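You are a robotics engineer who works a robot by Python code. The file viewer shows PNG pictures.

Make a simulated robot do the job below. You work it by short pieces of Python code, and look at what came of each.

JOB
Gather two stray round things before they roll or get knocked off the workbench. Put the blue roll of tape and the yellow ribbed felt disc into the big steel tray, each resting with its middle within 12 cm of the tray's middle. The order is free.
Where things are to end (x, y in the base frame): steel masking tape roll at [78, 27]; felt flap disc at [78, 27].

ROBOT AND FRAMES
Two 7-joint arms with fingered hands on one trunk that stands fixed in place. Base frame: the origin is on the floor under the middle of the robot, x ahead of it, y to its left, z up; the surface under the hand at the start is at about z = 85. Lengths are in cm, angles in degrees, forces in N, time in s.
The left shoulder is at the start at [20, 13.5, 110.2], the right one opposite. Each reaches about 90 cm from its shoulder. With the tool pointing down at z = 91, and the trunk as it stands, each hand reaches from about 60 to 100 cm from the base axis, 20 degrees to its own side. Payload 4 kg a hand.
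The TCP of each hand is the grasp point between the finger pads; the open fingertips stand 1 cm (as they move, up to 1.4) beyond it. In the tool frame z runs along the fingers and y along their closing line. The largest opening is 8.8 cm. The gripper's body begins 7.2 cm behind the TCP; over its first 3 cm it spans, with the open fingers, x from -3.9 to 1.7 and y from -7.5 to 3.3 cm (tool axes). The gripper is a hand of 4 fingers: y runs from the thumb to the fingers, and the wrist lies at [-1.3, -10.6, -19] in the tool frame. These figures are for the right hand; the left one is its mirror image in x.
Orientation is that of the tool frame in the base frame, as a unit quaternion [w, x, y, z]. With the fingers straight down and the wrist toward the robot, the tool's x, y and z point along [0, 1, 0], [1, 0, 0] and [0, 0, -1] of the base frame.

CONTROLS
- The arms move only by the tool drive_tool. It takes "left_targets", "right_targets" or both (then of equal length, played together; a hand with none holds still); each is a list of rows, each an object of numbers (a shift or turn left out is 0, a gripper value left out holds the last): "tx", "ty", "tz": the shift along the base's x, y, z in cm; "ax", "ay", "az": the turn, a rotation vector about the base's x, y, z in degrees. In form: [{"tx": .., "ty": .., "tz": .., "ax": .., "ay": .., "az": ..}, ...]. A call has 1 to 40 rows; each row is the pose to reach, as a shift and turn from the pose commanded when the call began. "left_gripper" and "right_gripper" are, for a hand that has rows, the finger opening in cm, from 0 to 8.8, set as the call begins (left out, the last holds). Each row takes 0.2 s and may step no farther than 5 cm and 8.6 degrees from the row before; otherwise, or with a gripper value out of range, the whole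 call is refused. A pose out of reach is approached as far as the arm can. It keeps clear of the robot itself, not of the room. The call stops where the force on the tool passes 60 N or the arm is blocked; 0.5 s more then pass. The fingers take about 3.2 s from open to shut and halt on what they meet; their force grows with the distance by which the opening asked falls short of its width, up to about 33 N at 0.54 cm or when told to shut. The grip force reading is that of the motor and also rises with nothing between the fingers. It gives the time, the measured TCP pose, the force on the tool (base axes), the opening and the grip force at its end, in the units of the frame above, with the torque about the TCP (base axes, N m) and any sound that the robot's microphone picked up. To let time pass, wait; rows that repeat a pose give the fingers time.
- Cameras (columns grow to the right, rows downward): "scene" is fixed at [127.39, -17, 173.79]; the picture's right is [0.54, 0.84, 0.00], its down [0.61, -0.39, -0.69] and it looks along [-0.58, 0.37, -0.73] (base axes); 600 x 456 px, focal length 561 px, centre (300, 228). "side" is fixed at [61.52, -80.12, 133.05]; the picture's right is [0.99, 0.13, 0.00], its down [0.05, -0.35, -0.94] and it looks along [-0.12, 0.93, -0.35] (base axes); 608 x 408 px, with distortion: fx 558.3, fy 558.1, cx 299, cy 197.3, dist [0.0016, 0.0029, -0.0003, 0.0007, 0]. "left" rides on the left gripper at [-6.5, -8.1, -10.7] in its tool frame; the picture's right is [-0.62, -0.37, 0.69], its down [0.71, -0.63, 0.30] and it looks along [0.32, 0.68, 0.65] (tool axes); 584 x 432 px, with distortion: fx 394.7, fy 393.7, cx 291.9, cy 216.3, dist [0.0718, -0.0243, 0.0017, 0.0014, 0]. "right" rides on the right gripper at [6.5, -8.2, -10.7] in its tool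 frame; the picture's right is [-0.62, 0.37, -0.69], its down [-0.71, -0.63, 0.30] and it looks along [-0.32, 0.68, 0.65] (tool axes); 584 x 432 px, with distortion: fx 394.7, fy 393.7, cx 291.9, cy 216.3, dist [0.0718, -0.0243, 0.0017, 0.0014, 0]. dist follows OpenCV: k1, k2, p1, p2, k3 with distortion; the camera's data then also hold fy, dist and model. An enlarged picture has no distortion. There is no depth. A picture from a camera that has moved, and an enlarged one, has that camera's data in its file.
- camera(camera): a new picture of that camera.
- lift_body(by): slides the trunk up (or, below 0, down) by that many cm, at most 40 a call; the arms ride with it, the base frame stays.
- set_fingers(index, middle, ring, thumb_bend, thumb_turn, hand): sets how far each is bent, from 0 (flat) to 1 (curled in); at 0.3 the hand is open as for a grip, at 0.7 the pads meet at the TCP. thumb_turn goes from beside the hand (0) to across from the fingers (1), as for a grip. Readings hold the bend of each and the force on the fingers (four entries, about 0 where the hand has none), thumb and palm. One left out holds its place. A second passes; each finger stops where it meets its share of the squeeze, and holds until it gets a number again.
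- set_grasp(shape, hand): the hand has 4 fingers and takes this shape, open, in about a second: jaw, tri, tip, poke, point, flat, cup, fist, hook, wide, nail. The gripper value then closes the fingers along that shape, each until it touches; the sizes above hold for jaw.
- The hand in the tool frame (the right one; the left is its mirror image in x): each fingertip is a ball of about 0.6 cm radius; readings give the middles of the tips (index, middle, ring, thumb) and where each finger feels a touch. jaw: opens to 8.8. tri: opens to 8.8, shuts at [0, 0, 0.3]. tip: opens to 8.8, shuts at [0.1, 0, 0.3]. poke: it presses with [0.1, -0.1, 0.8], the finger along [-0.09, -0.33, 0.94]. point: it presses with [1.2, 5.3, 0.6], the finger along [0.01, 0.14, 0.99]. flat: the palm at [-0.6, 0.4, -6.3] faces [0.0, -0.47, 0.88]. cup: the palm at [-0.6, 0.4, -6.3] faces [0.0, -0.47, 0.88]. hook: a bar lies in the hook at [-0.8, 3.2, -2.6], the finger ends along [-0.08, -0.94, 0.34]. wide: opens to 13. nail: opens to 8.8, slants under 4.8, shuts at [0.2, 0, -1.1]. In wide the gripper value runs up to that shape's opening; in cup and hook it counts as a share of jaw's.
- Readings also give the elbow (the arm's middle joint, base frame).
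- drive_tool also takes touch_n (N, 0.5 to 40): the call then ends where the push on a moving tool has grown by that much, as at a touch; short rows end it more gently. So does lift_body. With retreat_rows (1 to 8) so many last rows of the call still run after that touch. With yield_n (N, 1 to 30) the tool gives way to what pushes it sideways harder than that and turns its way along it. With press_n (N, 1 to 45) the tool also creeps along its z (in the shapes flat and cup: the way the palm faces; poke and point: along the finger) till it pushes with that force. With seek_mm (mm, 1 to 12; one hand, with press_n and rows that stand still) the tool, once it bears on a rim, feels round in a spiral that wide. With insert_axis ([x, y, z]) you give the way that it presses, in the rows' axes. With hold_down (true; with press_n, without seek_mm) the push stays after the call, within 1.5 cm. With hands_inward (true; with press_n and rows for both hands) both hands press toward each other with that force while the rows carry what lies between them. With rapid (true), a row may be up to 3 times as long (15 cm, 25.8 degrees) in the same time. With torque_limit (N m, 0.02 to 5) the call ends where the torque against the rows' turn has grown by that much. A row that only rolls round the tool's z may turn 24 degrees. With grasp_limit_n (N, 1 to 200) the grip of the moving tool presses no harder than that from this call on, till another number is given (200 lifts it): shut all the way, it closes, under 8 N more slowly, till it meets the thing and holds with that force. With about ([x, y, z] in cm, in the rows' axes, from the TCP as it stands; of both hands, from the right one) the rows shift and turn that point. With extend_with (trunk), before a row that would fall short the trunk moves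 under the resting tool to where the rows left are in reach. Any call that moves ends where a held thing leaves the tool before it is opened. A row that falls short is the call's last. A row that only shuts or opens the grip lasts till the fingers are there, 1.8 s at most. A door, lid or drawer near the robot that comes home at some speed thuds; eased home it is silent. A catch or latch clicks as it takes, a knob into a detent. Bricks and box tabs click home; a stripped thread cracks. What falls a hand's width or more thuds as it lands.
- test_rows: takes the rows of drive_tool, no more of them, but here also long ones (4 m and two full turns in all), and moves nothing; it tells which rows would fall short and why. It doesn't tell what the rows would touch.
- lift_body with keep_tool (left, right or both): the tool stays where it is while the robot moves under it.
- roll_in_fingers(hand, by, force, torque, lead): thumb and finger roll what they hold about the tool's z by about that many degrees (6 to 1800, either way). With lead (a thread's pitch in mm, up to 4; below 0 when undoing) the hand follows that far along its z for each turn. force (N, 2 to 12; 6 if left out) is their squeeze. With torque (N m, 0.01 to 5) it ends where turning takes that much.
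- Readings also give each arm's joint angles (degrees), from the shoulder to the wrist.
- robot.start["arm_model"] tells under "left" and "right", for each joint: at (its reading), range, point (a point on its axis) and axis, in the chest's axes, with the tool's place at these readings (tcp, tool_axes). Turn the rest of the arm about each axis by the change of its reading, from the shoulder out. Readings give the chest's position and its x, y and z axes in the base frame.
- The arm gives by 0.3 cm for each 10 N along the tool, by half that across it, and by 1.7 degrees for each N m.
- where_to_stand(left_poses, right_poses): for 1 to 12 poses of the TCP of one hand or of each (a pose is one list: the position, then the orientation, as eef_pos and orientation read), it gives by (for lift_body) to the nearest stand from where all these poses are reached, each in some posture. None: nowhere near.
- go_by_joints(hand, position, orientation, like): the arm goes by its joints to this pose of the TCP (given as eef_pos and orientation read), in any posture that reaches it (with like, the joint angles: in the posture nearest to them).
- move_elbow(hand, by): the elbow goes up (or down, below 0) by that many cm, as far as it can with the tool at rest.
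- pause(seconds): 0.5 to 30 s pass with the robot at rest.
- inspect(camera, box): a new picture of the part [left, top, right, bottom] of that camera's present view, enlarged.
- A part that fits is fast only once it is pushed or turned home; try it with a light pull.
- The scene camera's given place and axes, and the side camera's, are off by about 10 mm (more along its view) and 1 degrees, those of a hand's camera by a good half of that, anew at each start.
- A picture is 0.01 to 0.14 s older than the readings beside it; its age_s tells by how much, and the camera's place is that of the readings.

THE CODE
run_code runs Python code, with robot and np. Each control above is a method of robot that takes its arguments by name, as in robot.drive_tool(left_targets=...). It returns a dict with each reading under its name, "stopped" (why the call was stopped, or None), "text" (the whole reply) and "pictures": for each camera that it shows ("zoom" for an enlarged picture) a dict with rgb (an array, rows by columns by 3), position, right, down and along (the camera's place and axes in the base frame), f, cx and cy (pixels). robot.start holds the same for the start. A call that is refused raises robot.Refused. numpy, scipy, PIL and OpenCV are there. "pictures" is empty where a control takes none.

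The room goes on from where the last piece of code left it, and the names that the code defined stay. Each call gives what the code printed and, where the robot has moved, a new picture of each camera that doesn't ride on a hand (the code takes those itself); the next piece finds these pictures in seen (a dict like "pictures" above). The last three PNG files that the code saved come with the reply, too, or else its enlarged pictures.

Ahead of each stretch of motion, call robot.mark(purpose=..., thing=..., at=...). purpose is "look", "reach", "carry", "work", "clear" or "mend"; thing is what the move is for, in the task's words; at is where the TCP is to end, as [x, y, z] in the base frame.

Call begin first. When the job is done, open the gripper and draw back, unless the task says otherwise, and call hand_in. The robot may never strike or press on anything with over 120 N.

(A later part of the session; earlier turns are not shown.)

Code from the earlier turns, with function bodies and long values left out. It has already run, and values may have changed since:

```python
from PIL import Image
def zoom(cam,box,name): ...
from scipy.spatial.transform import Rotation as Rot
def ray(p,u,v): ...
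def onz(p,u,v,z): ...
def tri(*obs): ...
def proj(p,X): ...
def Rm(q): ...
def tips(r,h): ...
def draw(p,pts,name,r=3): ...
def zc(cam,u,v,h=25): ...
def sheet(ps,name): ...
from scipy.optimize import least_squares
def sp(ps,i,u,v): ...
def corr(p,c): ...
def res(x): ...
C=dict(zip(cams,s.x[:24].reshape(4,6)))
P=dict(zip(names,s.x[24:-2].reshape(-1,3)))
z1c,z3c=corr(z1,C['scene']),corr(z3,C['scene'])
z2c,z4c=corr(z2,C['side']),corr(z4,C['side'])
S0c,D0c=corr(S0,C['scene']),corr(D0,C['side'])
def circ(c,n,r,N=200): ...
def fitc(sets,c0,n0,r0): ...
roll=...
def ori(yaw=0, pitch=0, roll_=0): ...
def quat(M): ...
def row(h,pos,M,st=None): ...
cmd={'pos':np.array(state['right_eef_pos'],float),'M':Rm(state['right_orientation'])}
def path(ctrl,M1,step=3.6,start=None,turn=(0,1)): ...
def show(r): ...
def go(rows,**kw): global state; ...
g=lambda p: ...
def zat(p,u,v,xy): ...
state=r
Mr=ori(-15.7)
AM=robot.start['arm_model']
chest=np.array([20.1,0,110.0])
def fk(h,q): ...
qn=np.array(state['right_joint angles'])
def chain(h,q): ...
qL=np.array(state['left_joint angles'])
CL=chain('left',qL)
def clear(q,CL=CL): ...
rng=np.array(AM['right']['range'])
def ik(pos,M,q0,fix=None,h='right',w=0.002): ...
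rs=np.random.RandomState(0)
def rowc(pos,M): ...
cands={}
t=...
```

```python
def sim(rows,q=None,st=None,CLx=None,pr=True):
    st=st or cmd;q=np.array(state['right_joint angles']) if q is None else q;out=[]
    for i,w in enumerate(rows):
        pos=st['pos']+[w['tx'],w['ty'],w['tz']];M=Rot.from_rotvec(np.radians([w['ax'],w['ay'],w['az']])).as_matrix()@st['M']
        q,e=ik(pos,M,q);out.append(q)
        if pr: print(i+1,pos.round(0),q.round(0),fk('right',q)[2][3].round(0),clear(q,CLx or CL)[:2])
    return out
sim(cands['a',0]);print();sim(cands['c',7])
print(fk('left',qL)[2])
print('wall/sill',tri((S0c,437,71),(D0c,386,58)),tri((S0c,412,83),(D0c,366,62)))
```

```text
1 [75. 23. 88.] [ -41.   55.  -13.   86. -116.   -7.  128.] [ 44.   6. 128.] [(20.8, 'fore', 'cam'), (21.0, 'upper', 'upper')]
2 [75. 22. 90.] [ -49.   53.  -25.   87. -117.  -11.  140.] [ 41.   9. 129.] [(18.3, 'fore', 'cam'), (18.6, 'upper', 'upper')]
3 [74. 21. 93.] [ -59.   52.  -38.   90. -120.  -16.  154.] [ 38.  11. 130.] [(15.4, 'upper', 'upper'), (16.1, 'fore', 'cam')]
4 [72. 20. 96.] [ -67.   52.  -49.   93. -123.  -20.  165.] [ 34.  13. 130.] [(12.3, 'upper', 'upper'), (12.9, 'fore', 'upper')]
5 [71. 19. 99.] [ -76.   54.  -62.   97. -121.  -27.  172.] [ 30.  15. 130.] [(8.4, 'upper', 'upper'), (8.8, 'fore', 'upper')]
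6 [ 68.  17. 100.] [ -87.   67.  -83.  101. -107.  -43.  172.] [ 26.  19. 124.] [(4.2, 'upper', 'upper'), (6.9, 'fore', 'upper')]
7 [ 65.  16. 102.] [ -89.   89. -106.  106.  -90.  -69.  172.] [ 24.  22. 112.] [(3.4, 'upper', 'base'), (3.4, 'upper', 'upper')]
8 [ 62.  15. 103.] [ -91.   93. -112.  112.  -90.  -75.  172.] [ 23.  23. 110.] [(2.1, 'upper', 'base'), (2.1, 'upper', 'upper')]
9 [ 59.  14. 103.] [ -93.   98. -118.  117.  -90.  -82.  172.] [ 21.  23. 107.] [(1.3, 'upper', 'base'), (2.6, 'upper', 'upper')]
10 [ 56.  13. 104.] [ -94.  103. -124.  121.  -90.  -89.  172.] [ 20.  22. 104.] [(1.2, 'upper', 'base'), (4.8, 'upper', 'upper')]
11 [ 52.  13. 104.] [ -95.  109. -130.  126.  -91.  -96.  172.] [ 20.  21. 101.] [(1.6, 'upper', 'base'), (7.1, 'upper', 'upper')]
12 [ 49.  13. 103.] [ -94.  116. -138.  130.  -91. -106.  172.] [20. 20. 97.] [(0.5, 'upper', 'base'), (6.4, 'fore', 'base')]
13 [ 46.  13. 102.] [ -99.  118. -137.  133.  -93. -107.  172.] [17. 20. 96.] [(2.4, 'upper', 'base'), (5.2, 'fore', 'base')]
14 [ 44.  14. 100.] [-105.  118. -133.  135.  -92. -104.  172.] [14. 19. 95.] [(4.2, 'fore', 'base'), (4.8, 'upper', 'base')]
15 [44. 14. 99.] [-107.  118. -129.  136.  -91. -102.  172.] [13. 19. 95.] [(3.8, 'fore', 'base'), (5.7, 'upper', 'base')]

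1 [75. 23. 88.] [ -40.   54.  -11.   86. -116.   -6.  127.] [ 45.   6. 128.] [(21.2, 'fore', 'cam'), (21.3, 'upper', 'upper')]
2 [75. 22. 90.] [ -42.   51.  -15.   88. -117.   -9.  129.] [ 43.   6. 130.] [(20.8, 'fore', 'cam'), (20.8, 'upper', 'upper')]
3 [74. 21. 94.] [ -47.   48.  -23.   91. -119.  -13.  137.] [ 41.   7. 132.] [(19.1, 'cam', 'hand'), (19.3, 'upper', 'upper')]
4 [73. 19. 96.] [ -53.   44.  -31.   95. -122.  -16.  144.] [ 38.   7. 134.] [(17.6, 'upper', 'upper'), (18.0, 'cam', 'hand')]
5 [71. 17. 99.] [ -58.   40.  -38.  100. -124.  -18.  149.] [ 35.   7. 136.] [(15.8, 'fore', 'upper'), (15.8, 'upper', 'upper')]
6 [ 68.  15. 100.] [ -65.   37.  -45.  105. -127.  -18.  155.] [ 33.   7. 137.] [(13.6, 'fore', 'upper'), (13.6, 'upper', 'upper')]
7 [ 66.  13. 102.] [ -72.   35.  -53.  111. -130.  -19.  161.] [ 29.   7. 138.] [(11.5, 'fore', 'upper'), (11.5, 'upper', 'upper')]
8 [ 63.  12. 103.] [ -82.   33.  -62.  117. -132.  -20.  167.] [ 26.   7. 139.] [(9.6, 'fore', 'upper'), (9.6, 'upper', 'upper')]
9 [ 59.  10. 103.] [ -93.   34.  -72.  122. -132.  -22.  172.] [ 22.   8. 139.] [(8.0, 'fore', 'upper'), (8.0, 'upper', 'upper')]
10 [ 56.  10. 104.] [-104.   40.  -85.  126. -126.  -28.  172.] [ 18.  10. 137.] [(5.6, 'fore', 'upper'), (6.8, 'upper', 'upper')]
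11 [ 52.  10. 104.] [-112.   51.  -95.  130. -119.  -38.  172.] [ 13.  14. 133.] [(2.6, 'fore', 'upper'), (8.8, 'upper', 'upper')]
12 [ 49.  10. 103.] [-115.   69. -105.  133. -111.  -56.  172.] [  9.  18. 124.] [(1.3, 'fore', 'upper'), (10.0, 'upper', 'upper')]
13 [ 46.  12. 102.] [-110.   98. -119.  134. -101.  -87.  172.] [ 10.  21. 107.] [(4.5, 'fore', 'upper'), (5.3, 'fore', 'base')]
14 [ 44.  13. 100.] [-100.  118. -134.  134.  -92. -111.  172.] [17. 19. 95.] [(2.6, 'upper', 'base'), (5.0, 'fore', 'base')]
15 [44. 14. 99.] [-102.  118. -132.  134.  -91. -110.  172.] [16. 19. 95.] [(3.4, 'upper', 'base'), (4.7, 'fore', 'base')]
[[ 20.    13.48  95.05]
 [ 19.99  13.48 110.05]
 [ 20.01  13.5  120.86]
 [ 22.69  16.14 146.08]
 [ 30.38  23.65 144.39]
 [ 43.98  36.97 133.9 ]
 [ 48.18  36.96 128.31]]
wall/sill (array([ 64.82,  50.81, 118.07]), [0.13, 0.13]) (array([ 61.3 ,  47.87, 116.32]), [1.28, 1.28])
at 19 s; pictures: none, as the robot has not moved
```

```python
Mr=ori(-15.7,6)
lift=path([cmd['pos']+[0,0,8],[72,19,99.5]],ori(28),step=3.6)
ql=sim(lift)[-1]
print(robot.test_rows(right_targets=lift)['text'])
pre=np.array([44.2,14.1,99.5])
for j1 in(-22,-12,-4):
    qt,e=ik(pre,Mr,np.array([-15,35,55,132,-80,62,148.]),fix=(0,j1));print('target',qt.round(0),e)
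    for s_ in np.linspace(0,1,11):
        q=ql+(qt-ql)*s_;p,M,J=fk('right',q)
        tp=p+np.array([[0,-7.1,-1.2],[-1,7,-1]])@M.T
        print(' ',p.round(1),tp[:,2].round(1),J[3].round(0),clear(q)[:2])
```

```text
1 [75. 23. 88.] [ -41.   55.  -12.   85. -116.   -7.  128.] [ 44.   6. 128.] [(20.8, 'fore', 'cam'), (21.0, 'upper', 'upper')]
2 [75. 23. 90.] [ -44.   52.  -18.   86. -118.  -11.  132.] [ 43.   7. 129.] [(19.8, 'fore', 'cam'), (20.1, 'upper', 'upper')]
3 [74. 22. 93.] [ -48.   49.  -23.   88. -120.  -14.  135.] [ 41.   7. 131.] [(18.6, 'cam', 'hand'), (19.2, 'upper', 'upper')]
4 [73. 21. 96.] [ -50.   45.  -27.   91. -123.  -16.  137.] [ 39.   7. 133.] [(17.4, 'cam', 'hand'), (18.5, 'upper', 'upper')]
5 [72. 20. 99.] [ -51.   42.  -29.   94. -124.  -18.  138.] [ 38.   6. 135.] [(17.1, 'cam', 'hand'), (18.1, 'upper', 'upper')]
6 [ 72.  19. 100.] [ -52.   40.  -30.   95. -125.  -18.  138.] [ 37.   5. 136.] [(17.1, 'cam', 'hand'), (17.9, 'upper', 'upper')]
every row is in reach
right fingertips at the last pose, as now bent (base frame): [[78.0, 22.7, 100.9], [78.5, 21.3, 100.7], [79.0, 20.1, 100.8], [65.5, 16.0, 100.9]]
target [-22.  18.  45. 133. -64.  50. 131.] 0.0009521407339141616
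  [72.  19.  99.5] [100.7 100.5] [ 37.   5. 136.] [(17.1, 'cam', 'hand'), (17.9, 'upper', 'upper')]
  [70.5 20.6 98.9] [ 99.9 100.1] [ 37.   4. 137.] [(15.6, 'cam', 'hand'), (18.8, 'upper', 'upper')]
  [68.8 21.7 98.6] [99.5 99.8] [ 37.   3. 137.] [(14.1, 'cam', 'hand'), (19.6, 'upper', 'upper')]
  [66.7 22.4 98.5] [99.4 99.6] [ 37.   2. 138.] [(12.7, 'cam', 'hand'), (19.1, 'fore', 'cam')]
  [64.3 22.7 98.5] [99.5 99.4] [ 37.   1. 139.] [(11.6, 'cam', 'hand'), (18.1, 'cam', 'wrist')]
  [61.5 22.6 98.6] [99.8 99.2] [ 36.  -1. 140.] [(11.1, 'cam', 'hand'), (16.8, 'cam', 'cam')]
  [58.4 21.9 98.7] [100.1  99.1] [ 36.  -2. 141.] [(11.4, 'cam', 'hand'), (15.7, 'cam', 'cam')]
  [55.  20.8 98.8] [100.4  99. ] [ 35.  -3. 141.] [(12.7, 'cam', 'hand'), (15.0, 'cam', 'cam')]
  [51.5 19.1 98.9] [100.8  99.1] [ 34.  -4. 142.] [(14.7, 'cam', 'hand'), (15.0, 'cam', 'cam')]
  [47.8 16.9 99.2] [101.1  99.3] [ 33.  -5. 143.] [(15.9, 'cam', 'cam'), (16.7, 'fore', 'upper')]
  [44.2 14.1 99.5] [101.4  99.8] [ 32.  -6. 143.] [(14.3, 'fore', 'upper'), (14.9, 'wrist', 'upper')]
target [-12.  23.  57. 133. -68.  55. 134.] 0.0006432972347157536
  [72.  19.  99.5] [100.7 100.5] [ 37.   5. 136.] [(17.1, 'cam', 'hand'), (17.9, 'upper', 'upper')]
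  [70.5 20.5 98.3] [99.3 99.4] [ 38.   4. 136.] [(15.8, 'cam', 'hand'), (19.1, 'upper', 'upper')]
  [68.8 21.6 97.6] [98.5 98.7] [ 38.   3. 137.] [(14.5, 'cam', 'hand'), (20.1, 'fore', 'cam')]
  [66.6 22.3 97.2] [98.2 98.1] [ 38.   1. 138.] [(13.2, 'cam', 'hand'), (19.6, 'fore', 'cam')]
  [64.1 22.6 97. ] [98.2 97.7] [ 38.   0. 138.] [(12.2, 'cam', 'hand'), (18.6, 'fore', 'cam')]
  [61.3 22.5 97.1] [98.4 97.5] [ 38.  -1. 139.] [(11.6, 'cam', 'hand'), (17.5, 'fore', 'cam')]
  [58.2 21.9 97.3] [98.9 97.5] [ 38.  -3. 140.] [(11.8, 'cam', 'hand'), (16.4, 'fore', 'cam')]
  [54.8 20.8 97.6] [99.5 97.7] [ 37.  -4. 140.] [(12.9, 'cam', 'hand'), (15.7, 'fore', 'cam')]
  [51.2 19.1 98.1] [100.1  98.2] [ 36.  -5. 141.] [(14.9, 'cam', 'hand'), (15.7, 'cam', 'cam')]
  [47.7 16.9 98.7] [100.8  98.8] [ 36.  -6. 142.] [(16.2, 'cam', 'cam'), (16.8, 'fore', 'cam')]
  [44.2 14.1 99.5] [101.4  99.8] [ 35.  -7. 143.] [(14.7, 'fore', 'upper'), (14.9, 'wrist', 'upper')]
target [ -4.  30.  69. 133. -72.  63. 137.] 0.00023493936717418747
  [72.  19.  99.5] [100.7 100.5] [ 37.   5. 136.] [(17.1, 'cam', 'hand'), (17.9, 'upper', 'upper')]
  [70.5 20.4 97.5] [98.5 98.6] [ 38.   4. 136.] [(16.1, 'cam', 'hand'), (19.3, 'upper', 'upper')]
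  [68.7 21.5 96.1] [97.1 97.1] [ 39.   3. 136.] [(15.0, 'cam', 'hand'), (20.3, 'fore', 'cam')]
  [66.4 22.2 95.2] [96.3 96. ] [ 39.   1. 137.] [(14.0, 'cam', 'hand'), (19.9, 'fore', 'cam')]
  [63.8 22.6 94.7] [96.1 95.3] [ 40.   0. 137.] [(13.1, 'cam', 'hand'), (19.2, 'fore', 'cam')]
  [60.8 22.5 94.7] [96.3 95. ] [ 40.  -1. 138.] [(12.6, 'cam', 'hand'), (18.2, 'fore', 'cam')]
  [57.6 21.9 95.1] [96.9 95.2] [ 40.  -3. 138.] [(12.6, 'cam', 'hand'), (17.2, 'fore', 'cam')]
  [54.2 20.8 95.8] [97.8 95.7] [ 40.  -4. 139.] [(13.5, 'cam', 'hand'), (16.3, 'fore', 'cam')]
  [50.7 19.1 96.8] [98.9 96.7] [ 40.  -6. 139.] [(15.3, 'cam', 'hand'), (16.1, 'fore', 'cam')]
  [47.4 16.9 98. ] [100.1  98.1] [ 39.  -7. 140.] [(16.9, 'cam', 'cam'), (16.9, 'fore', 'cam')]
  [44.2 14.1 99.5] [101.4  99.8] [ 39.  -9. 141.] [(14.9, 'fore', 'upper'), (14.9, 'wrist', 'upper')]
at 19 s; pictures: scene, side
```

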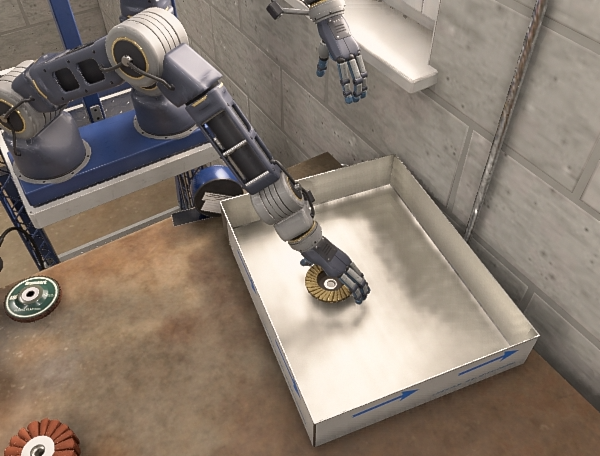

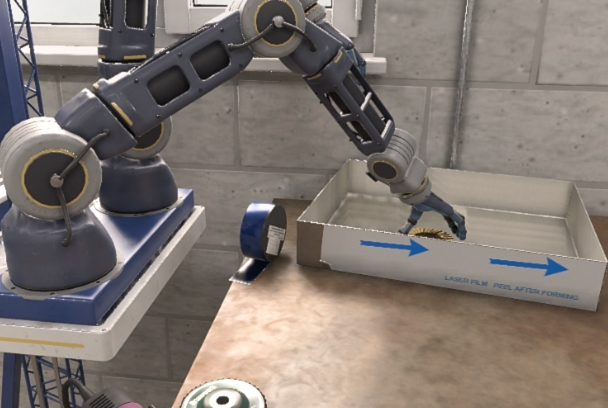

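```python
lift=path([cmd['pos']+[0,0,11],[68,12,101.5]],ori(28),step=3.6)
ql=sim(lift)[-1]
print(robot.test_rows(right_targets=lift)['text'])
pre=np.array([44.2,14.1,101.5])
qt,e=ik(pre,Mr,np.array([-15,35,55,132,-80,62,148.]),fix=(0,-12));print('target',qt.round(0),e)
for s_ in np.linspace(0,1,11):
    q=ql+(qt-ql)*s_;p,M,J=fk('right',q)
    print(' ',p.round(1),J[3].round(0),clear(q)[:2])
st={'pos':pre,'M':Mr};qg=sim(path([[44.2,14.1,92.3]],Mr,start=st),qt,st)[-1]
st={'pos':np.array([44.2,14.1,92.3]),'M':Mr}
_=sim(path([[44.2,14.1,110],[44.2,12,108],[70,12,106],[82,30,106],[82,30,95]],ori(28,6),start=st,turn=(.25,.85)),qg,st)
```

```text
1 [75. 23. 88.] [ -40.   55.  -12.   85. -116.   -7.  128.] [ 44.   6. 128.] [(20.9, 'fore', 'cam'), (21.1, 'upper', 'upper')]
2 [75. 23. 90.] [ -44.   52.  -17.   87. -118.  -10.  131.] [ 43.   7. 129.] [(20.0, 'fore', 'cam'), (20.3, 'upper', 'upper')]
3 [74. 21. 93.] [ -46.   48.  -21.   89. -120.  -13.  133.] [ 41.   6. 132.] [(18.9, 'cam', 'hand'), (19.7, 'upper', 'upper')]
4 [73. 20. 96.] [ -47.   43.  -23.   94. -121.  -14.  133.] [ 39.   5. 134.] [(18.2, 'cam', 'hand'), (19.5, 'upper', 'upper')]
5 [72. 18. 98.] [ -47.   38.  -24.   99. -122.  -14.  132.] [ 38.   4. 136.] [(18.6, 'cam', 'hand'), (19.6, 'upper', 'upper')]
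6 [ 70.  15. 100.] [ -46.   33.  -23.  104. -122.  -13.  129.] [ 37.   2. 138.] [(19.9, 'cam', 'hand'), (20.1, 'fore', 'upper')]
7 [ 69.  13. 101.] [ -45.   29.  -23.  108. -122.  -13.  127.] [ 36.  -0. 140.] [(20.7, 'fore', 'upper'), (20.7, 'upper', 'upper')]
8 [ 68.  12. 102.] [ -44.   27.  -22.  110. -122.  -12.  125.] [ 35.  -1. 141.] [(21.0, 'fore', 'upper'), (21.0, 'upper', 'upper')]
every row is in reach
right fingertips at the last pose, as now bent (base frame): [[74.0, 15.7, 102.9], [74.5, 14.3, 102.7], [75.0, 13.1, 102.8], [61.5, 9.0, 102.9]]
target [-12.  18.  56. 132. -62.  54. 128.] 0.0008996375519964826
  [ 68.   12.  101.5] [ 35.  -1. 141.] [(21.0, 'fore', 'upper'), (21.0, 'upper', 'upper')]
  [ 66.9  14.2 101.1] [ 35.  -2. 141.] [(19.9, 'cam', 'hand'), (21.6, 'cam', 'cam')]
  [ 65.5  15.9 100.9] [ 35.  -2. 141.] [(17.9, 'cam', 'hand'), (20.0, 'cam', 'cam')]
  [ 63.8  17.2 100.8] [ 35.  -3. 141.] [(16.3, 'cam', 'hand'), (18.4, 'cam', 'cam')]
  [ 61.8  18.1 100.7] [ 35.  -4. 142.] [(15.0, 'cam', 'hand'), (16.9, 'cam', 'cam')]
  [ 59.4  18.5 100.7] [ 35.  -5. 142.] [(14.3, 'cam', 'hand'), (15.6, 'cam', 'cam')]
  [ 56.8  18.5 100.7] [ 34.  -5. 142.] [(14.2, 'cam', 'hand'), (14.7, 'cam', 'cam')]
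  [ 53.9  18.  100.8] [ 34.  -6. 143.] [(14.1, 'cam', 'cam'), (14.8, 'cam', 'hand')]
  [ 50.8  17.2 100.9] [ 33.  -7. 143.] [(14.2, 'cam', 'cam'), (15.9, 'cam', 'hand')]
  [ 47.5  15.8 101.2] [ 33.  -7. 143.] [(14.8, 'cam', 'cam'), (16.6, 'fore', 'upper')]
  [ 44.2  14.1 101.5] [ 32.  -8. 144.] [(14.3, 'fore', 'upper'), (14.8, 'wrist', 'upper')]
1 [ 44.  14. 100.] [-14.  21.  54. 133. -66.  54. 132.] [ 33.  -7. 143.] [(14.6, 'fore', 'upper'), (14.9, 'wrist', 'upper')]
2 [44. 14. 97.] [-17.  26.  51. 134. -73.  54. 140.] [ 36.  -5. 142.] [(15.0, 'fore', 'upper'), (15.2, 'wrist', 'upper')]
3 [44. 14. 94.] [-20.  31.  48. 135. -79.  54. 147.] [ 38.  -4. 140.] [(15.4, 'fore', 'upper'), (15.5, 'wrist', 'upper')]
4 [44. 14. 92.] [-22.  34.  46. 136. -83.  54. 150.] [ 39.  -3. 139.] [(15.5, 'fore', 'upper'), (15.5, 'wrist', 'upper')]
1 [44. 14. 94.] [-21.  31.  48. 135. -80.  54. 147.] [ 38.  -4. 140.] [(15.4, 'fore', 'upper'), (15.5, 'wrist', 'upper')]
2 [44. 14. 96.] [-18.  27.  51. 135. -74.  54. 141.] [ 36.  -5. 141.] [(15.1, 'fore', 'upper'), (15.2, 'wrist', 'upper')]
3 [ 45.  14. 100.] [-13.  21.  55. 133. -66.  53. 132.] [ 34.  -7. 143.] [(14.9, 'fore', 'upper'), (15.2, 'wrist', 'upper')]
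4 [ 46.  14. 103.] [ -8.  16.  57. 130. -59.  53. 122.] [ 31.  -9. 144.] [(14.3, 'cam', 'cam'), (15.3, 'fore', 'upper')]
5 [ 48.  14. 106.] [ -4.  14.  58. 126. -56.  53. 113.] [ 31. -10. 144.] [(11.8, 'cam', 'cam'), (15.9, 'wrist', 'cam')]
6 [ 52.  14. 106.] [ -1.  17.  57. 122. -58.  52. 105.] [ 32. -10. 144.] [(10.8, 'cam', 'cam'), (15.1, 'cam', 'hand')]
7 [ 55.  15. 107.] [  0.  20.  56. 117. -61.  51.  99.] [ 35. -11. 143.] [(10.8, 'cam', 'cam'), (13.9, 'cam', 'hand')]
8 [ 59.  16. 107.] [  1.  25.  55. 112. -63.  50.  92.] [ 37. -11. 142.] [(11.6, 'cam', 'cam'), (13.1, 'cam', 'hand')]
9 [ 62.  17. 106.] [  0.  30.  54. 106. -65.  50.  85.] [ 40. -11. 140.] [(12.6, 'cam', 'hand'), (13.1, 'cam', 'cam')]
10 [ 65.  18. 106.] [ -0.  35.  54. 100. -67.  50.  78.] [ 43. -10. 138.] [(12.5, 'cam', 'hand'), (14.9, 'cam', 'cam')]
11 [ 68.  19. 105.] [ -2.  41.  54.  92. -68.  50.  70.] [ 45. -10. 136.] [(12.7, 'cam', 'hand'), (16.2, 'cam', 'wrist')]
12 [ 71.  21. 105.] [ -4.  46.  54.  84. -68.  51.  62.] [ 47.  -9. 133.] [(13.2, 'cam', 'hand'), (17.7, 'cam', 'wrist')]
13 [ 74.  23. 104.] [ -6.  52.  54.  75. -68.  52.  53.] [ 49.  -7. 130.] [(14.2, 'cam', 'hand'), (19.5, 'cam', 'wrist')]
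14 [ 77.  25. 103.] [ -9.  59.  55.  65. -67.  53.  43.] [ 51.  -5. 127.] [(15.4, 'cam', 'hand'), (21.5, 'cam', 'wrist')]
15 [ 79.  27. 101.] [-13.  65.  56.  53. -66.  55.  34.] [ 52.  -3. 123.] [(16.9, 'cam', 'hand'), (23.4, 'fore', 'hand')]
16 [81. 29. 99.] [-19.  72.  56.  40. -66.  57.  28.] [ 52.   1. 120.] [(18.5, 'cam', 'hand'), (22.8, 'fore', 'hand')]
17 [82. 30. 96.] [-22.  76.  56.  33. -67.  56.  25.] [ 52.   3. 117.] [(19.7, 'cam', 'hand'), (22.1, 'fore', 'hand')]
18 [82. 30. 95.] [-22.  77.  56.  33. -67.  55.  26.] [ 52.   3. 116.] [(20.3, 'cam', 'hand'), (22.0, 'fore', 'hand')]
at 19 s; pictures: scene, side
```

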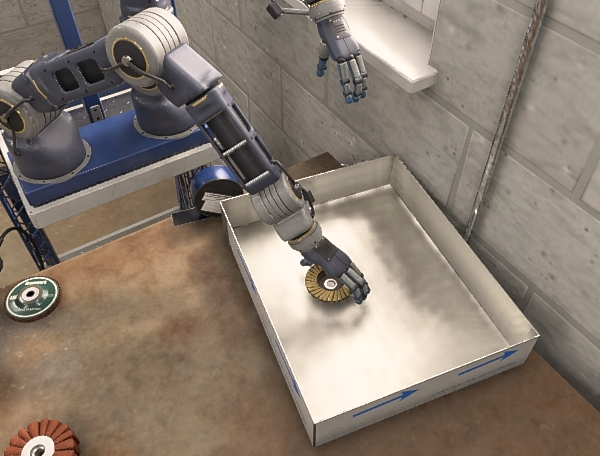

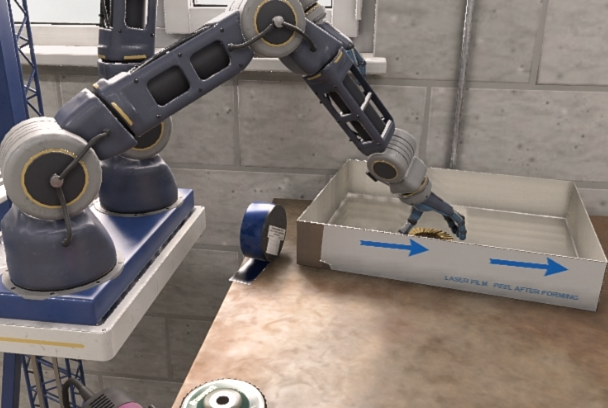

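```python
robot.mark(purpose='clear',thing='yellow ribbed felt disc',at=[68,12,101.5])
r=go(lift,right_gripper=7.0)
assert not r['stopped']
robot.mark(purpose='reach',thing='blue roll of tape',at=[44.2,14.1,92.3])
r=robot.go_by_joints(hand='right',position=[float(v) for v in pre],orientation=quat(Mr),like=[float(v) for v in qt]);state=r;show(r)
cmd['pos']=pre.copy();cmd['M']=Mr
R6=robot.camera(camera='right')['pictures']['right']
axr=np.array([.962,-.274,0]);rc=roll[:3]-1.75*axr
draw(corr(R6,C['right']),np.vstack([circ(rc+1.75*axr,axr,5.4,40),circ(rc-1.75*axr,axr,5.4,40),P['NRt'],P['t1'],P['t2']]),'r6.png',2)
z=zoom('side',[180,120,360,290],'z.png')
```

```text
stopped None
clock: 20.9
right_eef_pos: [67.86, 11.87, 101.63]
right_orientation: [0.0, 0.513, 0.858, 0.0]
right_contact_force: [-0.2, 0.4, -0.2]
right_moment: [0.02, 0.01, 0.0]
right_opening: 7.03
right_gripper_force: 0.1
right_shape: wide
right_bend: [0.39, 0.39, 0.38, 0.38, 0.98]
right_finger forces: [0.0, 0.0, 0.0, 0.0, 0.0, 0.1]
right_fingertips: [[0.46, 4.0, 0.37], [-0.88, 3.99, 0.25], [-2.28, 4.19, 0.03], [-0.04, -4.11, 0.35]]
right_joint angles: [-44.4, 26.9, -22.8, 111.0, -120.4, -12.4, 123.6]
right_elbow: [34.82, -0.83, 140.62]
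right joints allow a turn about the tool's z of: [20.0, -250.0]
chest position: [20.1, 0.02, 110.01]
stopped None
clock: 23.7
right_eef_pos: [44.12, 14.13, 101.55]
right_orientation: [-0.043, 0.796, 0.602, -0.031]
right_contact_force: [-0.1, -0.3, -1.5]
right_moment: [-0.02, 0.0, -0.02]
right_opening: 6.94
right_gripper_force: 0.1
right_shape: wide
right_bend: [0.39, 0.39, 0.38, 0.39, 0.98]
right_finger forces: [0.1, 0.0, 0.0, 0.0, 0.0, 0.1]
right_fingertips: [[0.46, 4.0, 0.37], [-0.88, 3.99, 0.25], [-2.28, 4.19, 0.03], [-0.04, -4.11, 0.35]]
right_joint angles: [-14.7, 17.0, 53.0, 132.4, -61.7, 52.3, 128.1]
right_elbow: [31.97, -7.35, 144.09]
chest position: [20.12, 0.13, 110.25]
z.png (410, 608, 3) {'position': array([ 61.52, -80.12, 133.05]), 'right': array([0.99, 0.13, 0.  ]), 'down': array([ 0.05, -0.35, -0.94]), 'along': array([-0.12,  0.93, -0.35]), 'f': 1344.1, 'cx': 373.7, 'cy': 186.1, 'age_s': 0.11}
at 24 s; pictures: scene, side, r6.png, z.png
```

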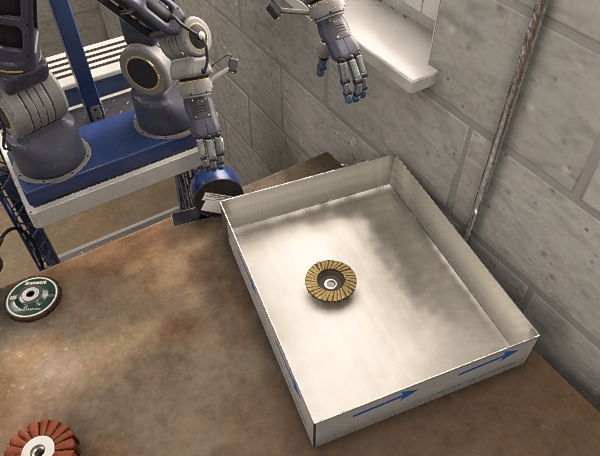

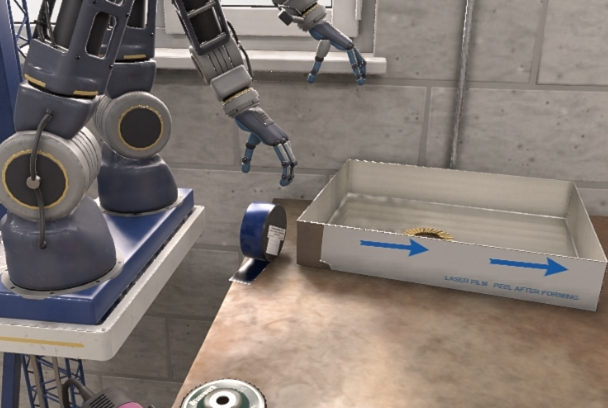

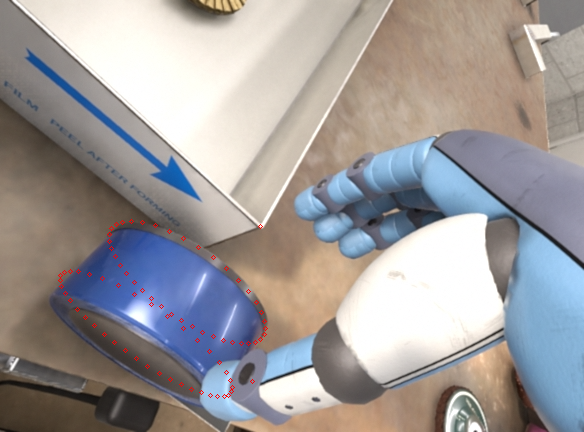

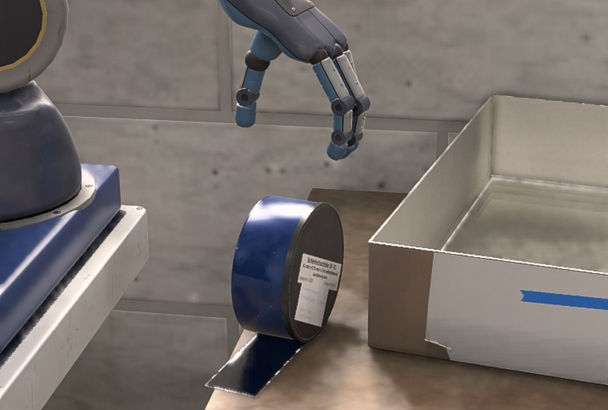

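```python
zr=zoom('right',[30,215,280,420],'zr.png')
zr2=zoom('right',[40,280,210,410],'zr2.png')
```

```text
zr.png (436, 584, 3) {'position': array([ 39.3 ,  22.22, 113.05]), 'right': array([ 0.25, -0.72,  0.65]), 'down': array([-0.83, -0.51, -0.24]), 'along': array([ 0.5 , -0.48, -0.72]), 'f': 853.1, 'cx': 581.3, 'cy': 3.3, 'age_s': 0.112}
zr2.png (436, 584, 3) {'position': array([ 39.3 ,  22.22, 113.05]), 'right': array([ 0.25, -0.72,  0.65]), 'down': array([-0.83, -0.51, -0.24]), 'along': array([ 0.5 , -0.48, -0.72]), 'f': 1341.8, 'cx': 847.3, 'cy': -211.1, 'age_s': 0.112}
at 24 s; pictures: zr.png, zr2.png
```

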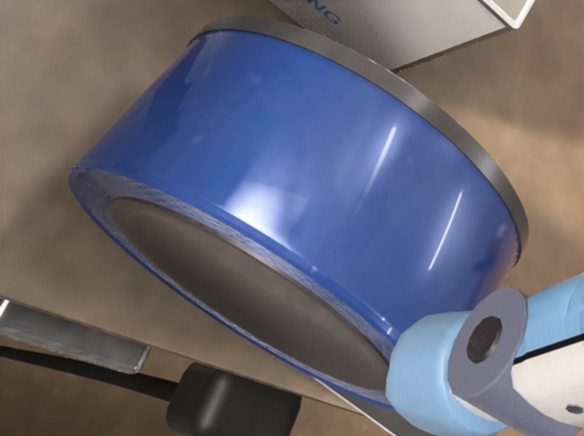

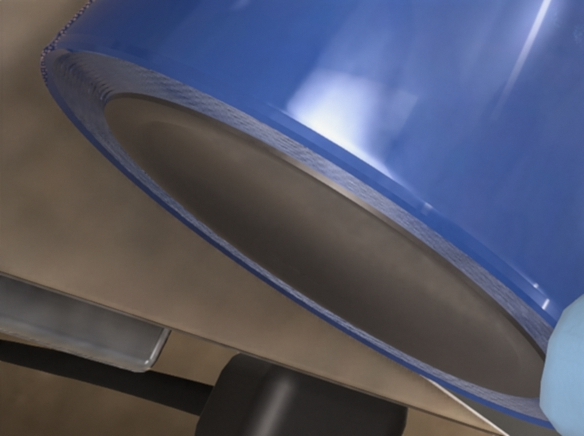

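```python
zrc,zr2c=corr(zr,C['right']),corr(zr2,C['right'])
back=fitc([(zrc,[(69,180),(80,168),(110,166),(160,182),(230,218),(300,264),(360,310),(386,338),(100,228),(150,273),(220,323),(300,367),(380,397)]),
 (z2c,[(262,62),(240,88),(222,130),(212,180),(212,225),(222,258)]),
 (z1c,[(181,205),(190,168),(222,129),(265,106),(310,98),(350,103)])],[41.5,14.4,90.4],axr,5.3)
front=fitc([(z1c,[(198,270),(210,228),(245,186),(290,164),(335,158),(385,167),(420,191)]),
 (z2c,[(300,270),(291,225),(296,165),(312,112),(332,82)]),
 (zrc,[(190,41),(215,29),(260,32),(320,54),(380,86),(440,131),(490,182),(520,235)])],roll[:3],axr,5.3)
nb=back[3:6]/np.linalg.norm(back[3:6])
def onplane(p,u,v,c,n):
    o,d=ray(p,u,v);return o+d*((c-o)@n)/(d@n)
for u,v in[(104,110),(125,93),(180,102),(250,133),(330,180),(420,238),(500,303),(150,175),(250,252),(380,332),(500,388)]:
    X=onplane(zr2c,u,v,back[:3],nb);print(X,np.linalg.norm(X-back[:3]).round(2))
```

```text
[41.48 14.23 90.55  0.98 -0.24 -0.01  5.21] 1.5282673977363215
[45.53 13.22 90.48  0.99 -0.24  0.01  5.29] 0.5622647173591607
[42.4  17.97 89.15] 4.1
[42.45 18.15 90.96] 4.06
[42.36 17.75 92.54] 4.14
[42.18 16.98 93.52] 4.11
[41.92 15.91 94.11] 3.97
[41.59 14.61 94.57] 4.04
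[41.21 13.08 94.43] 4.05
[42.01 16.45 87.09] 4.14
[41.45 14.23 86.75] 3.79
[40.86 11.83 87.81] 3.69
[40.5  10.33 89.99] 4.06
at 24 s; pictures: none, as the robot has not moved
```

```python
Mg=ori(-14.3,3);pg=np.array([43.85,14.06,94.45])
rows=path([pg+[0,0,3],pg],Mg,step=2.2,turn=(0,.7))
t=robot.test_rows(right_targets=rows);print(t['text'])
assert 'every row' in t['text']
robot.mark(purpose='reach',thing='blue roll of tape',at=[float(v) for v in pg])
r=go(rows)
assert not r['stopped'] and np.linalg.norm(np.array(r['right_eef_pos'])-pg)<.5
r=go([{'tz':0}],right_gripper=0,grasp_limit_n=16)
R7=robot.camera(camera='right')['pictures']['right'];Image.fromarray(R7['rgb']).save('r7.png')
z=zoom('side',[200,160,340,295],'z.png');print(tips(r,'right'))
```

```text
every row is in reach
right fingertips at the last pose, as now bent (base frame): [[47.8, 13.6, 93.8], [47.5, 12.2, 93.9], [47.3, 10.8, 94.2], [39.9, 15.1, 94.4]]
stopped None
clock: 25.2
right_eef_pos: [43.76, 14.03, 94.38]
right_orientation: [-0.019, 0.79, 0.613, -0.016]
right_contact_force: [0.3, -0.2, -0.3]
right_moment: [0.0, -0.04, 0.01]
right_opening: 6.94
right_gripper_force: 0.0
right_shape: wide
right_bend: [0.39, 0.39, 0.38, 0.39, 0.98]
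right_finger forces: [0.1, 0.1, 0.1, 0.0, 0.1, 0.0]
right_fingertips: [[0.46, 4.0, 0.37], [-0.88, 3.99, 0.25], [-2.28, 4.19, 0.03], [-0.04, -4.11, 0.35]]
right_joint angles: [-25.3, 28.9, 44.9, 136.6, -80.2, 54.5, 148.6]
right_elbow: [36.74, -2.77, 140.65]
right joints allow a turn about the tool's z of: [130.0, -40.0]
chest position: [20.13, 0.13, 110.25]
stopped None
clock: 27.1
right_eef_pos: [43.77, 14.05, 94.38]
right_orientation: [-0.019, 0.79, 0.613, -0.016]
right_contact_force: [1.1, 0.0, 0.3]
right_mean force: [0.14, -0.25, -0.1]
right_moment: [0.04, -0.02, -0.01]
right_opening: 4.04
right_gripper_force: 16.0
right_shape: wide
right_bend: [0.51, 0.51, 0.52, 0.53, 1.0]
right_finger forces: [8.5, 4.7, 2.4, 0.0, 15.0, 0.1]
right_fingertips: [[0.53, 2.71, 0.26], [-1.04, 2.68, 0.25], [-2.24, 2.66, 0.01], [0.14, -2.77, 0.3]]
right_touch: [[0.47, 2.33, 0.34], [-0.93, 2.34, 0.25], [-2.31, 2.25, 0.0], [0.14, -2.36, 0.21]]
right_joint angles: [-25.3, 28.9, 44.8, 136.6, -80.2, 54.5, 148.6]
right_elbow: [36.74, -2.77, 140.65]
right joints allow a turn about the tool's z of: [130.0, -40.0]
chest position: [20.13, 0.13, 110.25]
z.png (410, 608, 3) {'position': array([ 61.52, -80.12, 133.05]), 'right': array([0.99, 0.13, 0.  ]), 'down': array([ 0.05, -0.35, -0.94]), 'along': array([-0.12,  0.93, -0.35]), 'f': 1693.2, 'cx': 391.9, 'cy': 113.1, 'age_s': 0.107}
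[[46.51 13.89 93.98]
 [46.09 12.38 94.  ]
 [45.79 11.22 94.24]
 [41.11 14.88 94.22]]
at 27 s; pictures: scene, side, r7.png, z.png
```

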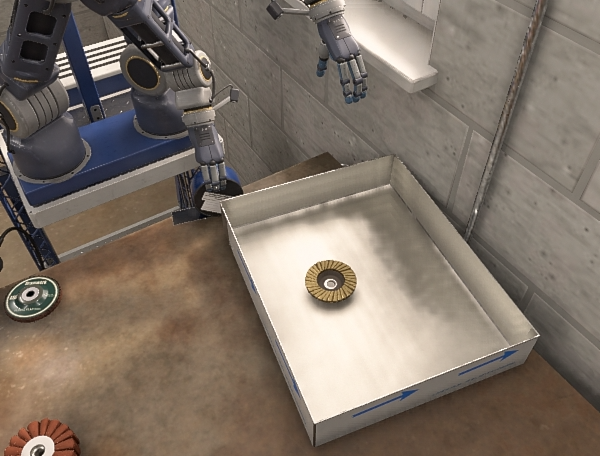

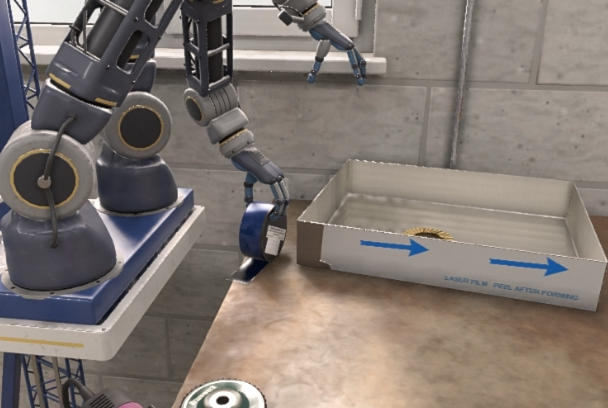

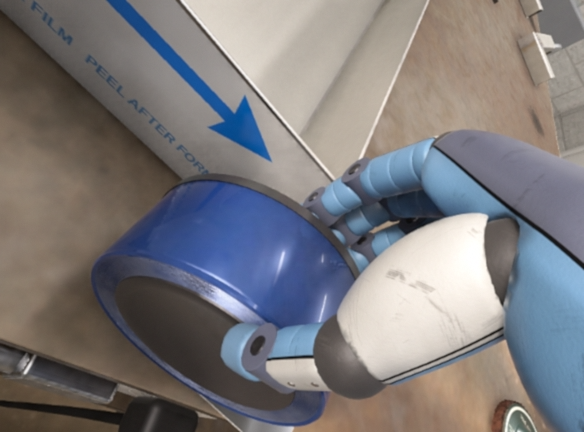

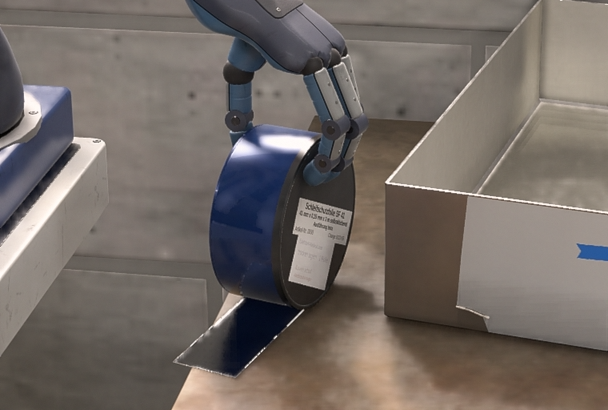

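```python
Mq=ori(30,3);pq=np.array([82,30,94.7])
rows=path([pg+[0,-1,14],[42,8,108],[62,6,107],[80,26,107],[82,30,107],pq+[0,0,1.8]],Mq,step=3.2,turn=(.17,.7))
_=sim(rows)
print(robot.test_rows(right_targets=rows+[dict(rows[-1],tz=rows[-1]['tz']-2.5)])['text'])
```

```text
1 [44. 14. 96.] [-24.  26.  46. 136. -78.  54. 145.] [ 36.  -4. 141.] [(13.9, 'fore', 'upper'), (13.9, 'wrist', 'upper')]
2 [44. 14. 98.] [-21.  22.  48. 136. -72.  53. 140.] [ 34.  -5. 143.] [(13.5, 'fore', 'upper'), (13.7, 'wrist', 'upper')]
3 [ 44.  13. 101.] [-17.  16.  50. 135. -66.  51. 131.] [ 31.  -7. 144.] [(13.3, 'fore', 'upper'), (13.7, 'wrist', 'upper')]
4 [ 45.  12. 104.] [-13.   9.  51. 134. -59.  49. 121.] [ 27.  -9. 145.] [(13.8, 'fore', 'upper'), (14.3, 'wrist', 'upper')]
5 [ 47.  11. 106.] [ -8.   6.  50. 133. -56.  44. 109.] [ 26. -10. 146.] [(14.6, 'cam', 'cam'), (15.6, 'fore', 'upper')]
6 [ 50.  11. 106.] [ -5.   7.  48. 130. -57.  41. 101.] [ 26. -10. 146.] [(13.8, 'cam', 'cam'), (17.9, 'fore', 'upper')]
7 [ 53.  12. 107.] [ -2.   9.  47. 126. -58.  39.  94.] [ 28. -10. 145.] [(13.3, 'cam', 'cam'), (18.1, 'cam', 'hand')]
8 [ 56.  12. 107.] [ -1.  13.  47. 122. -60.  37.  88.] [ 31. -11. 145.] [(13.1, 'cam', 'cam'), (17.2, 'cam', 'hand')]
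9 [ 59.  13. 107.] [ -0.  18.  46. 117. -61.  36.  82.] [ 33. -11. 144.] [(13.4, 'cam', 'cam'), (16.5, 'cam', 'hand')]
10 [ 62.  15. 107.] [  0.  22.  47. 112. -62.  36.  76.] [ 36. -11. 142.] [(14.0, 'cam', 'cam'), (15.8, 'cam', 'hand')]
11 [ 65.  16. 107.] [  1.  27.  47. 106. -62.  37.  69.] [ 39. -11. 141.] [(14.9, 'cam', 'cam'), (15.4, 'cam', 'hand')]
12 [ 67.  17. 107.] [  0.  32.  49. 100. -62.  38.  61.] [ 41. -11. 139.] [(15.1, 'cam', 'hand'), (16.1, 'cam', 'cam')]
13 [ 70.  19. 107.] [ -0.  38.  50.  93. -61.  39.  53.] [ 44. -11. 137.] [(15.1, 'cam', 'hand'), (17.5, 'cam', 'cam')]
14 [ 72.  21. 106.] [ -1.  44.  52.  85. -60.  41.  45.] [ 46. -10. 135.] [(15.3, 'cam', 'hand'), (18.4, 'cam', 'wrist')]
15 [ 75.  23. 106.] [ -4.  49.  52.  77. -60.  44.  39.] [ 48.  -8. 132.] [(15.4, 'cam', 'hand'), (19.3, 'cam', 'wrist')]
16 [ 77.  25. 105.] [ -8.  54.  51.  67. -60.  47.  36.] [ 50.  -6. 130.] [(15.7, 'cam', 'hand'), (20.4, 'cam', 'wrist')]
17 [ 79.  27. 104.] [-13.  59.  51.  57. -60.  50.  32.] [ 51.  -4. 127.] [(16.4, 'cam', 'hand'), (21.9, 'cam', 'wrist')]
18 [ 81.  29. 103.] [-17.  65.  51.  46. -60.  52.  28.] [ 51.  -1. 123.] [(17.4, 'cam', 'hand'), (23.6, 'fore', 'hand')]
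19 [ 82.  30. 100.] [-20.  69.  50.  40. -61.  52.  25.] [ 51.   1. 121.] [(18.3, 'cam', 'hand'), (22.8, 'fore', 'hand')]
20 [82. 30. 98.] [-20.  71.  50.  40. -61.  50.  26.] [ 52.   1. 119.] [(19.0, 'cam', 'hand'), (22.4, 'fore', 'hand')]
21 [82. 30. 96.] [-20.  72.  49.  41. -62.  49.  27.] [ 52.   1. 119.] [(19.4, 'cam', 'hand'), (22.3, 'fore', 'hand')]
every row is in reach
right fingertips at the last pose, as now bent (base frame): [[84.0, 31.7, 93.6], [84.8, 30.5, 93.6], [85.4, 29.3, 93.9], [79.5, 28.7, 93.8]]
at 27 s; pictures: scene, side
```

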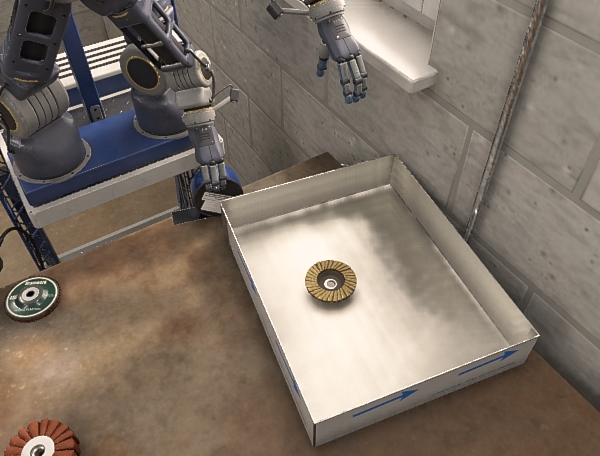

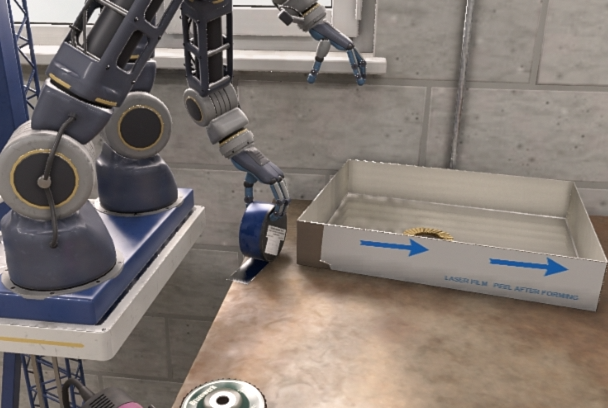

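```python
robot.mark(purpose='carry',thing='blue roll of tape',at=[float(v) for v in pq])
r=go(rows)
R8=robot.camera(camera='right')['pictures']['right'];Image.fromarray(R8['rgb']).save('r8.png')
z=zoom('scene',[290,200,450,350],'z.png')
zs=zoom('side',[400,160,540,260],'zs.png')
```

```text
stopped None
clock: 31.7
right_eef_pos: [81.98, 30.02, 96.42]
right_orientation: [-0.012, 0.501, 0.865, -0.023]
right_contact_force: [-0.2, 0.5, -2.1]
right_moment: [0.03, 0.0, -0.01]
right_opening: 3.92
right_gripper_force: 16.2
right_shape: wide
right_bend: [0.51, 0.51, 0.52, 0.53, 1.0]
right_finger forces: [8.0, 5.4, 2.1, 0.0, 15.4, 0.1]
right_fingertips: [[0.38, 2.53, 0.24], [-0.87, 2.62, 0.25], [-2.2, 2.73, -0.04], [0.02, -2.81, 0.3]]
right_touch: [[0.53, 2.27, 0.39], [-0.92, 2.32, 0.37], [-2.28, 2.19, 0.13], [-0.03, -2.43, 0.35]]
right_joint angles: [-19.6, 71.9, 50.7, 41.9, -64.2, 49.0, 28.5]
right_elbow: [52.1, 1.25, 119.61]
right joints allow a turn about the tool's z of: [30.0, -30.0]
chest position: [20.21, 0.13, 109.99]
z.png (456, 600, 3) {'position': array([127.39, -17.  , 173.79]), 'right': array([0.54, 0.84, 0.  ]), 'down': array([ 0.61, -0.39, -0.69]), 'along': array([-0.58,  0.37, -0.73]), 'f': 1704.9, 'cx': 87.2, 'cy': 85.1, 'age_s': 0.082}
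zs.png (410, 608, 3) {'position': array([ 61.52, -80.12, 133.05]), 'right': array([0.99, 0.13, 0.  ]), 'down': array([ 0.05, -0.35, -0.94]), 'along': array([-0.12,  0.93, -0.35]), 'f': 2285.6, 'cx': -395.5, 'cy': 152.6, 'age_s': 0.079}
at 32 s; pictures: scene, side, r8.png, z.png, zs.png
```

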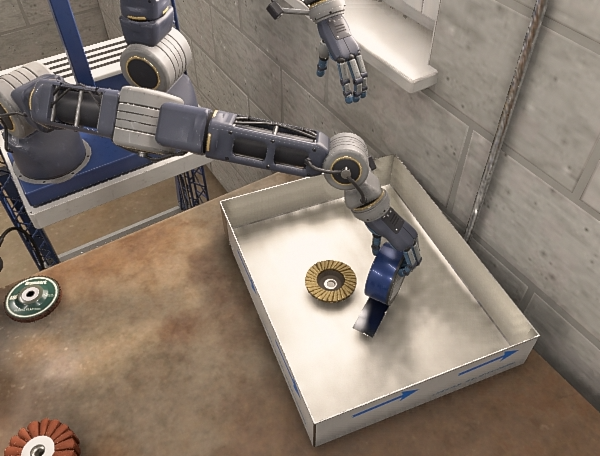

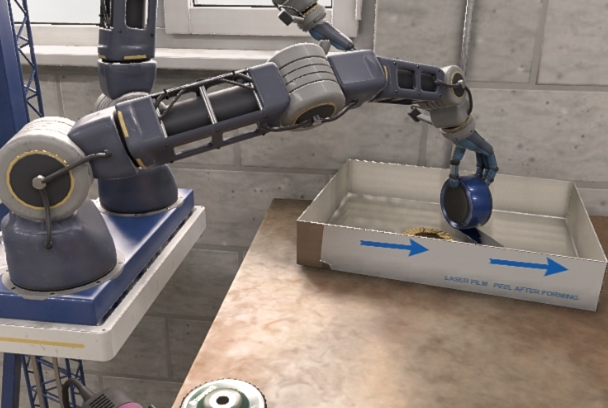

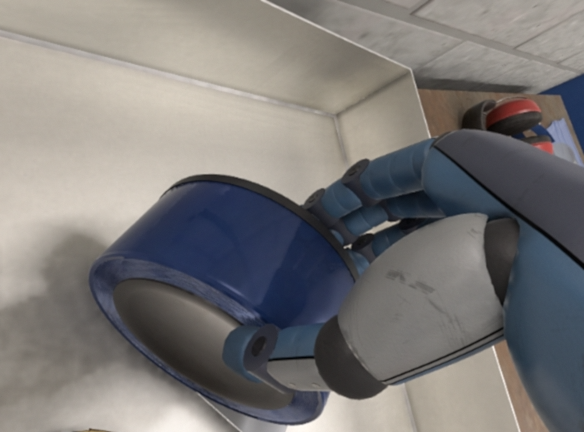

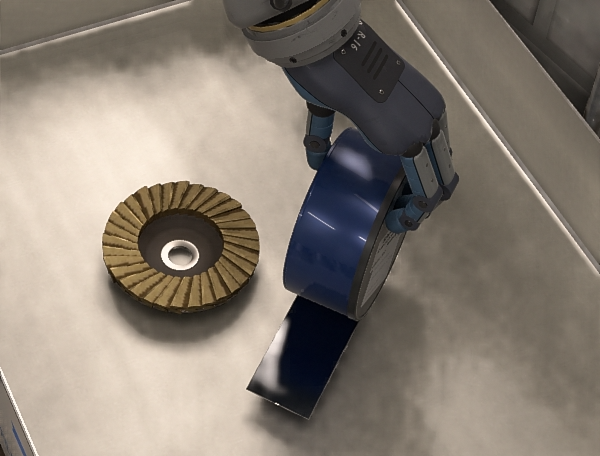

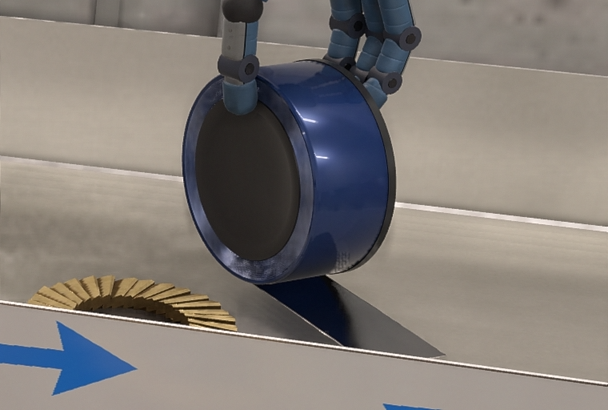

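```python
r=go([{'tz':-z_} for z_ in (0.5,0.9,1.2,1.45,1.65,1.85,2.0,2.15,2.3,2.45)],touch_n=2.5)
```

```text
stopped stopped in row 7 (right hand): the force on the tool changed by as much as was asked; the commanded pose now lies on the row's line, as far along as the tool got
clock: 33.6
right_eef_pos: [82.19, 30.04, 94.81]
right_orientation: [-0.012, 0.501, 0.865, -0.023]
right_contact_force: [0.5, 0.3, -2.2]
right_moment: [-0.02, 0.02, 0.0]
right_opening: 3.95
right_gripper_force: 16.1
right_shape: wide
right_bend: [0.51, 0.52, 0.53, 0.53, 0.99]
right_finger forces: [8.2, 5.1, 1.9, 0.0, 15.0, 0.0]
right_fingertips: [[0.38, 2.53, 0.24], [-1.0, 2.62, 0.27], [-2.23, 2.65, 0.0], [0.09, -2.77, 0.28]]
right_touch: [[0.44, 2.33, 0.44], [-1.01, 2.22, 0.24], [-2.15, 2.16, -0.02], [0.11, -2.43, 0.18]]
right_joint angles: [-19.8, 72.9, 49.7, 42.3, -64.4, 47.4, 29.2]
right_elbow: [52.13, 1.2, 118.32]
right joints allow a turn about the tool's z of: [30.0, -30.0]
chest position: [20.21, 0.12, 109.99]
stopped in row 7 (right hand): the force on the tool changed by as much as was asked; the commanded pose now lies on the row's line, as far along as the tool got
at 34 s; pictures: scene, side
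```

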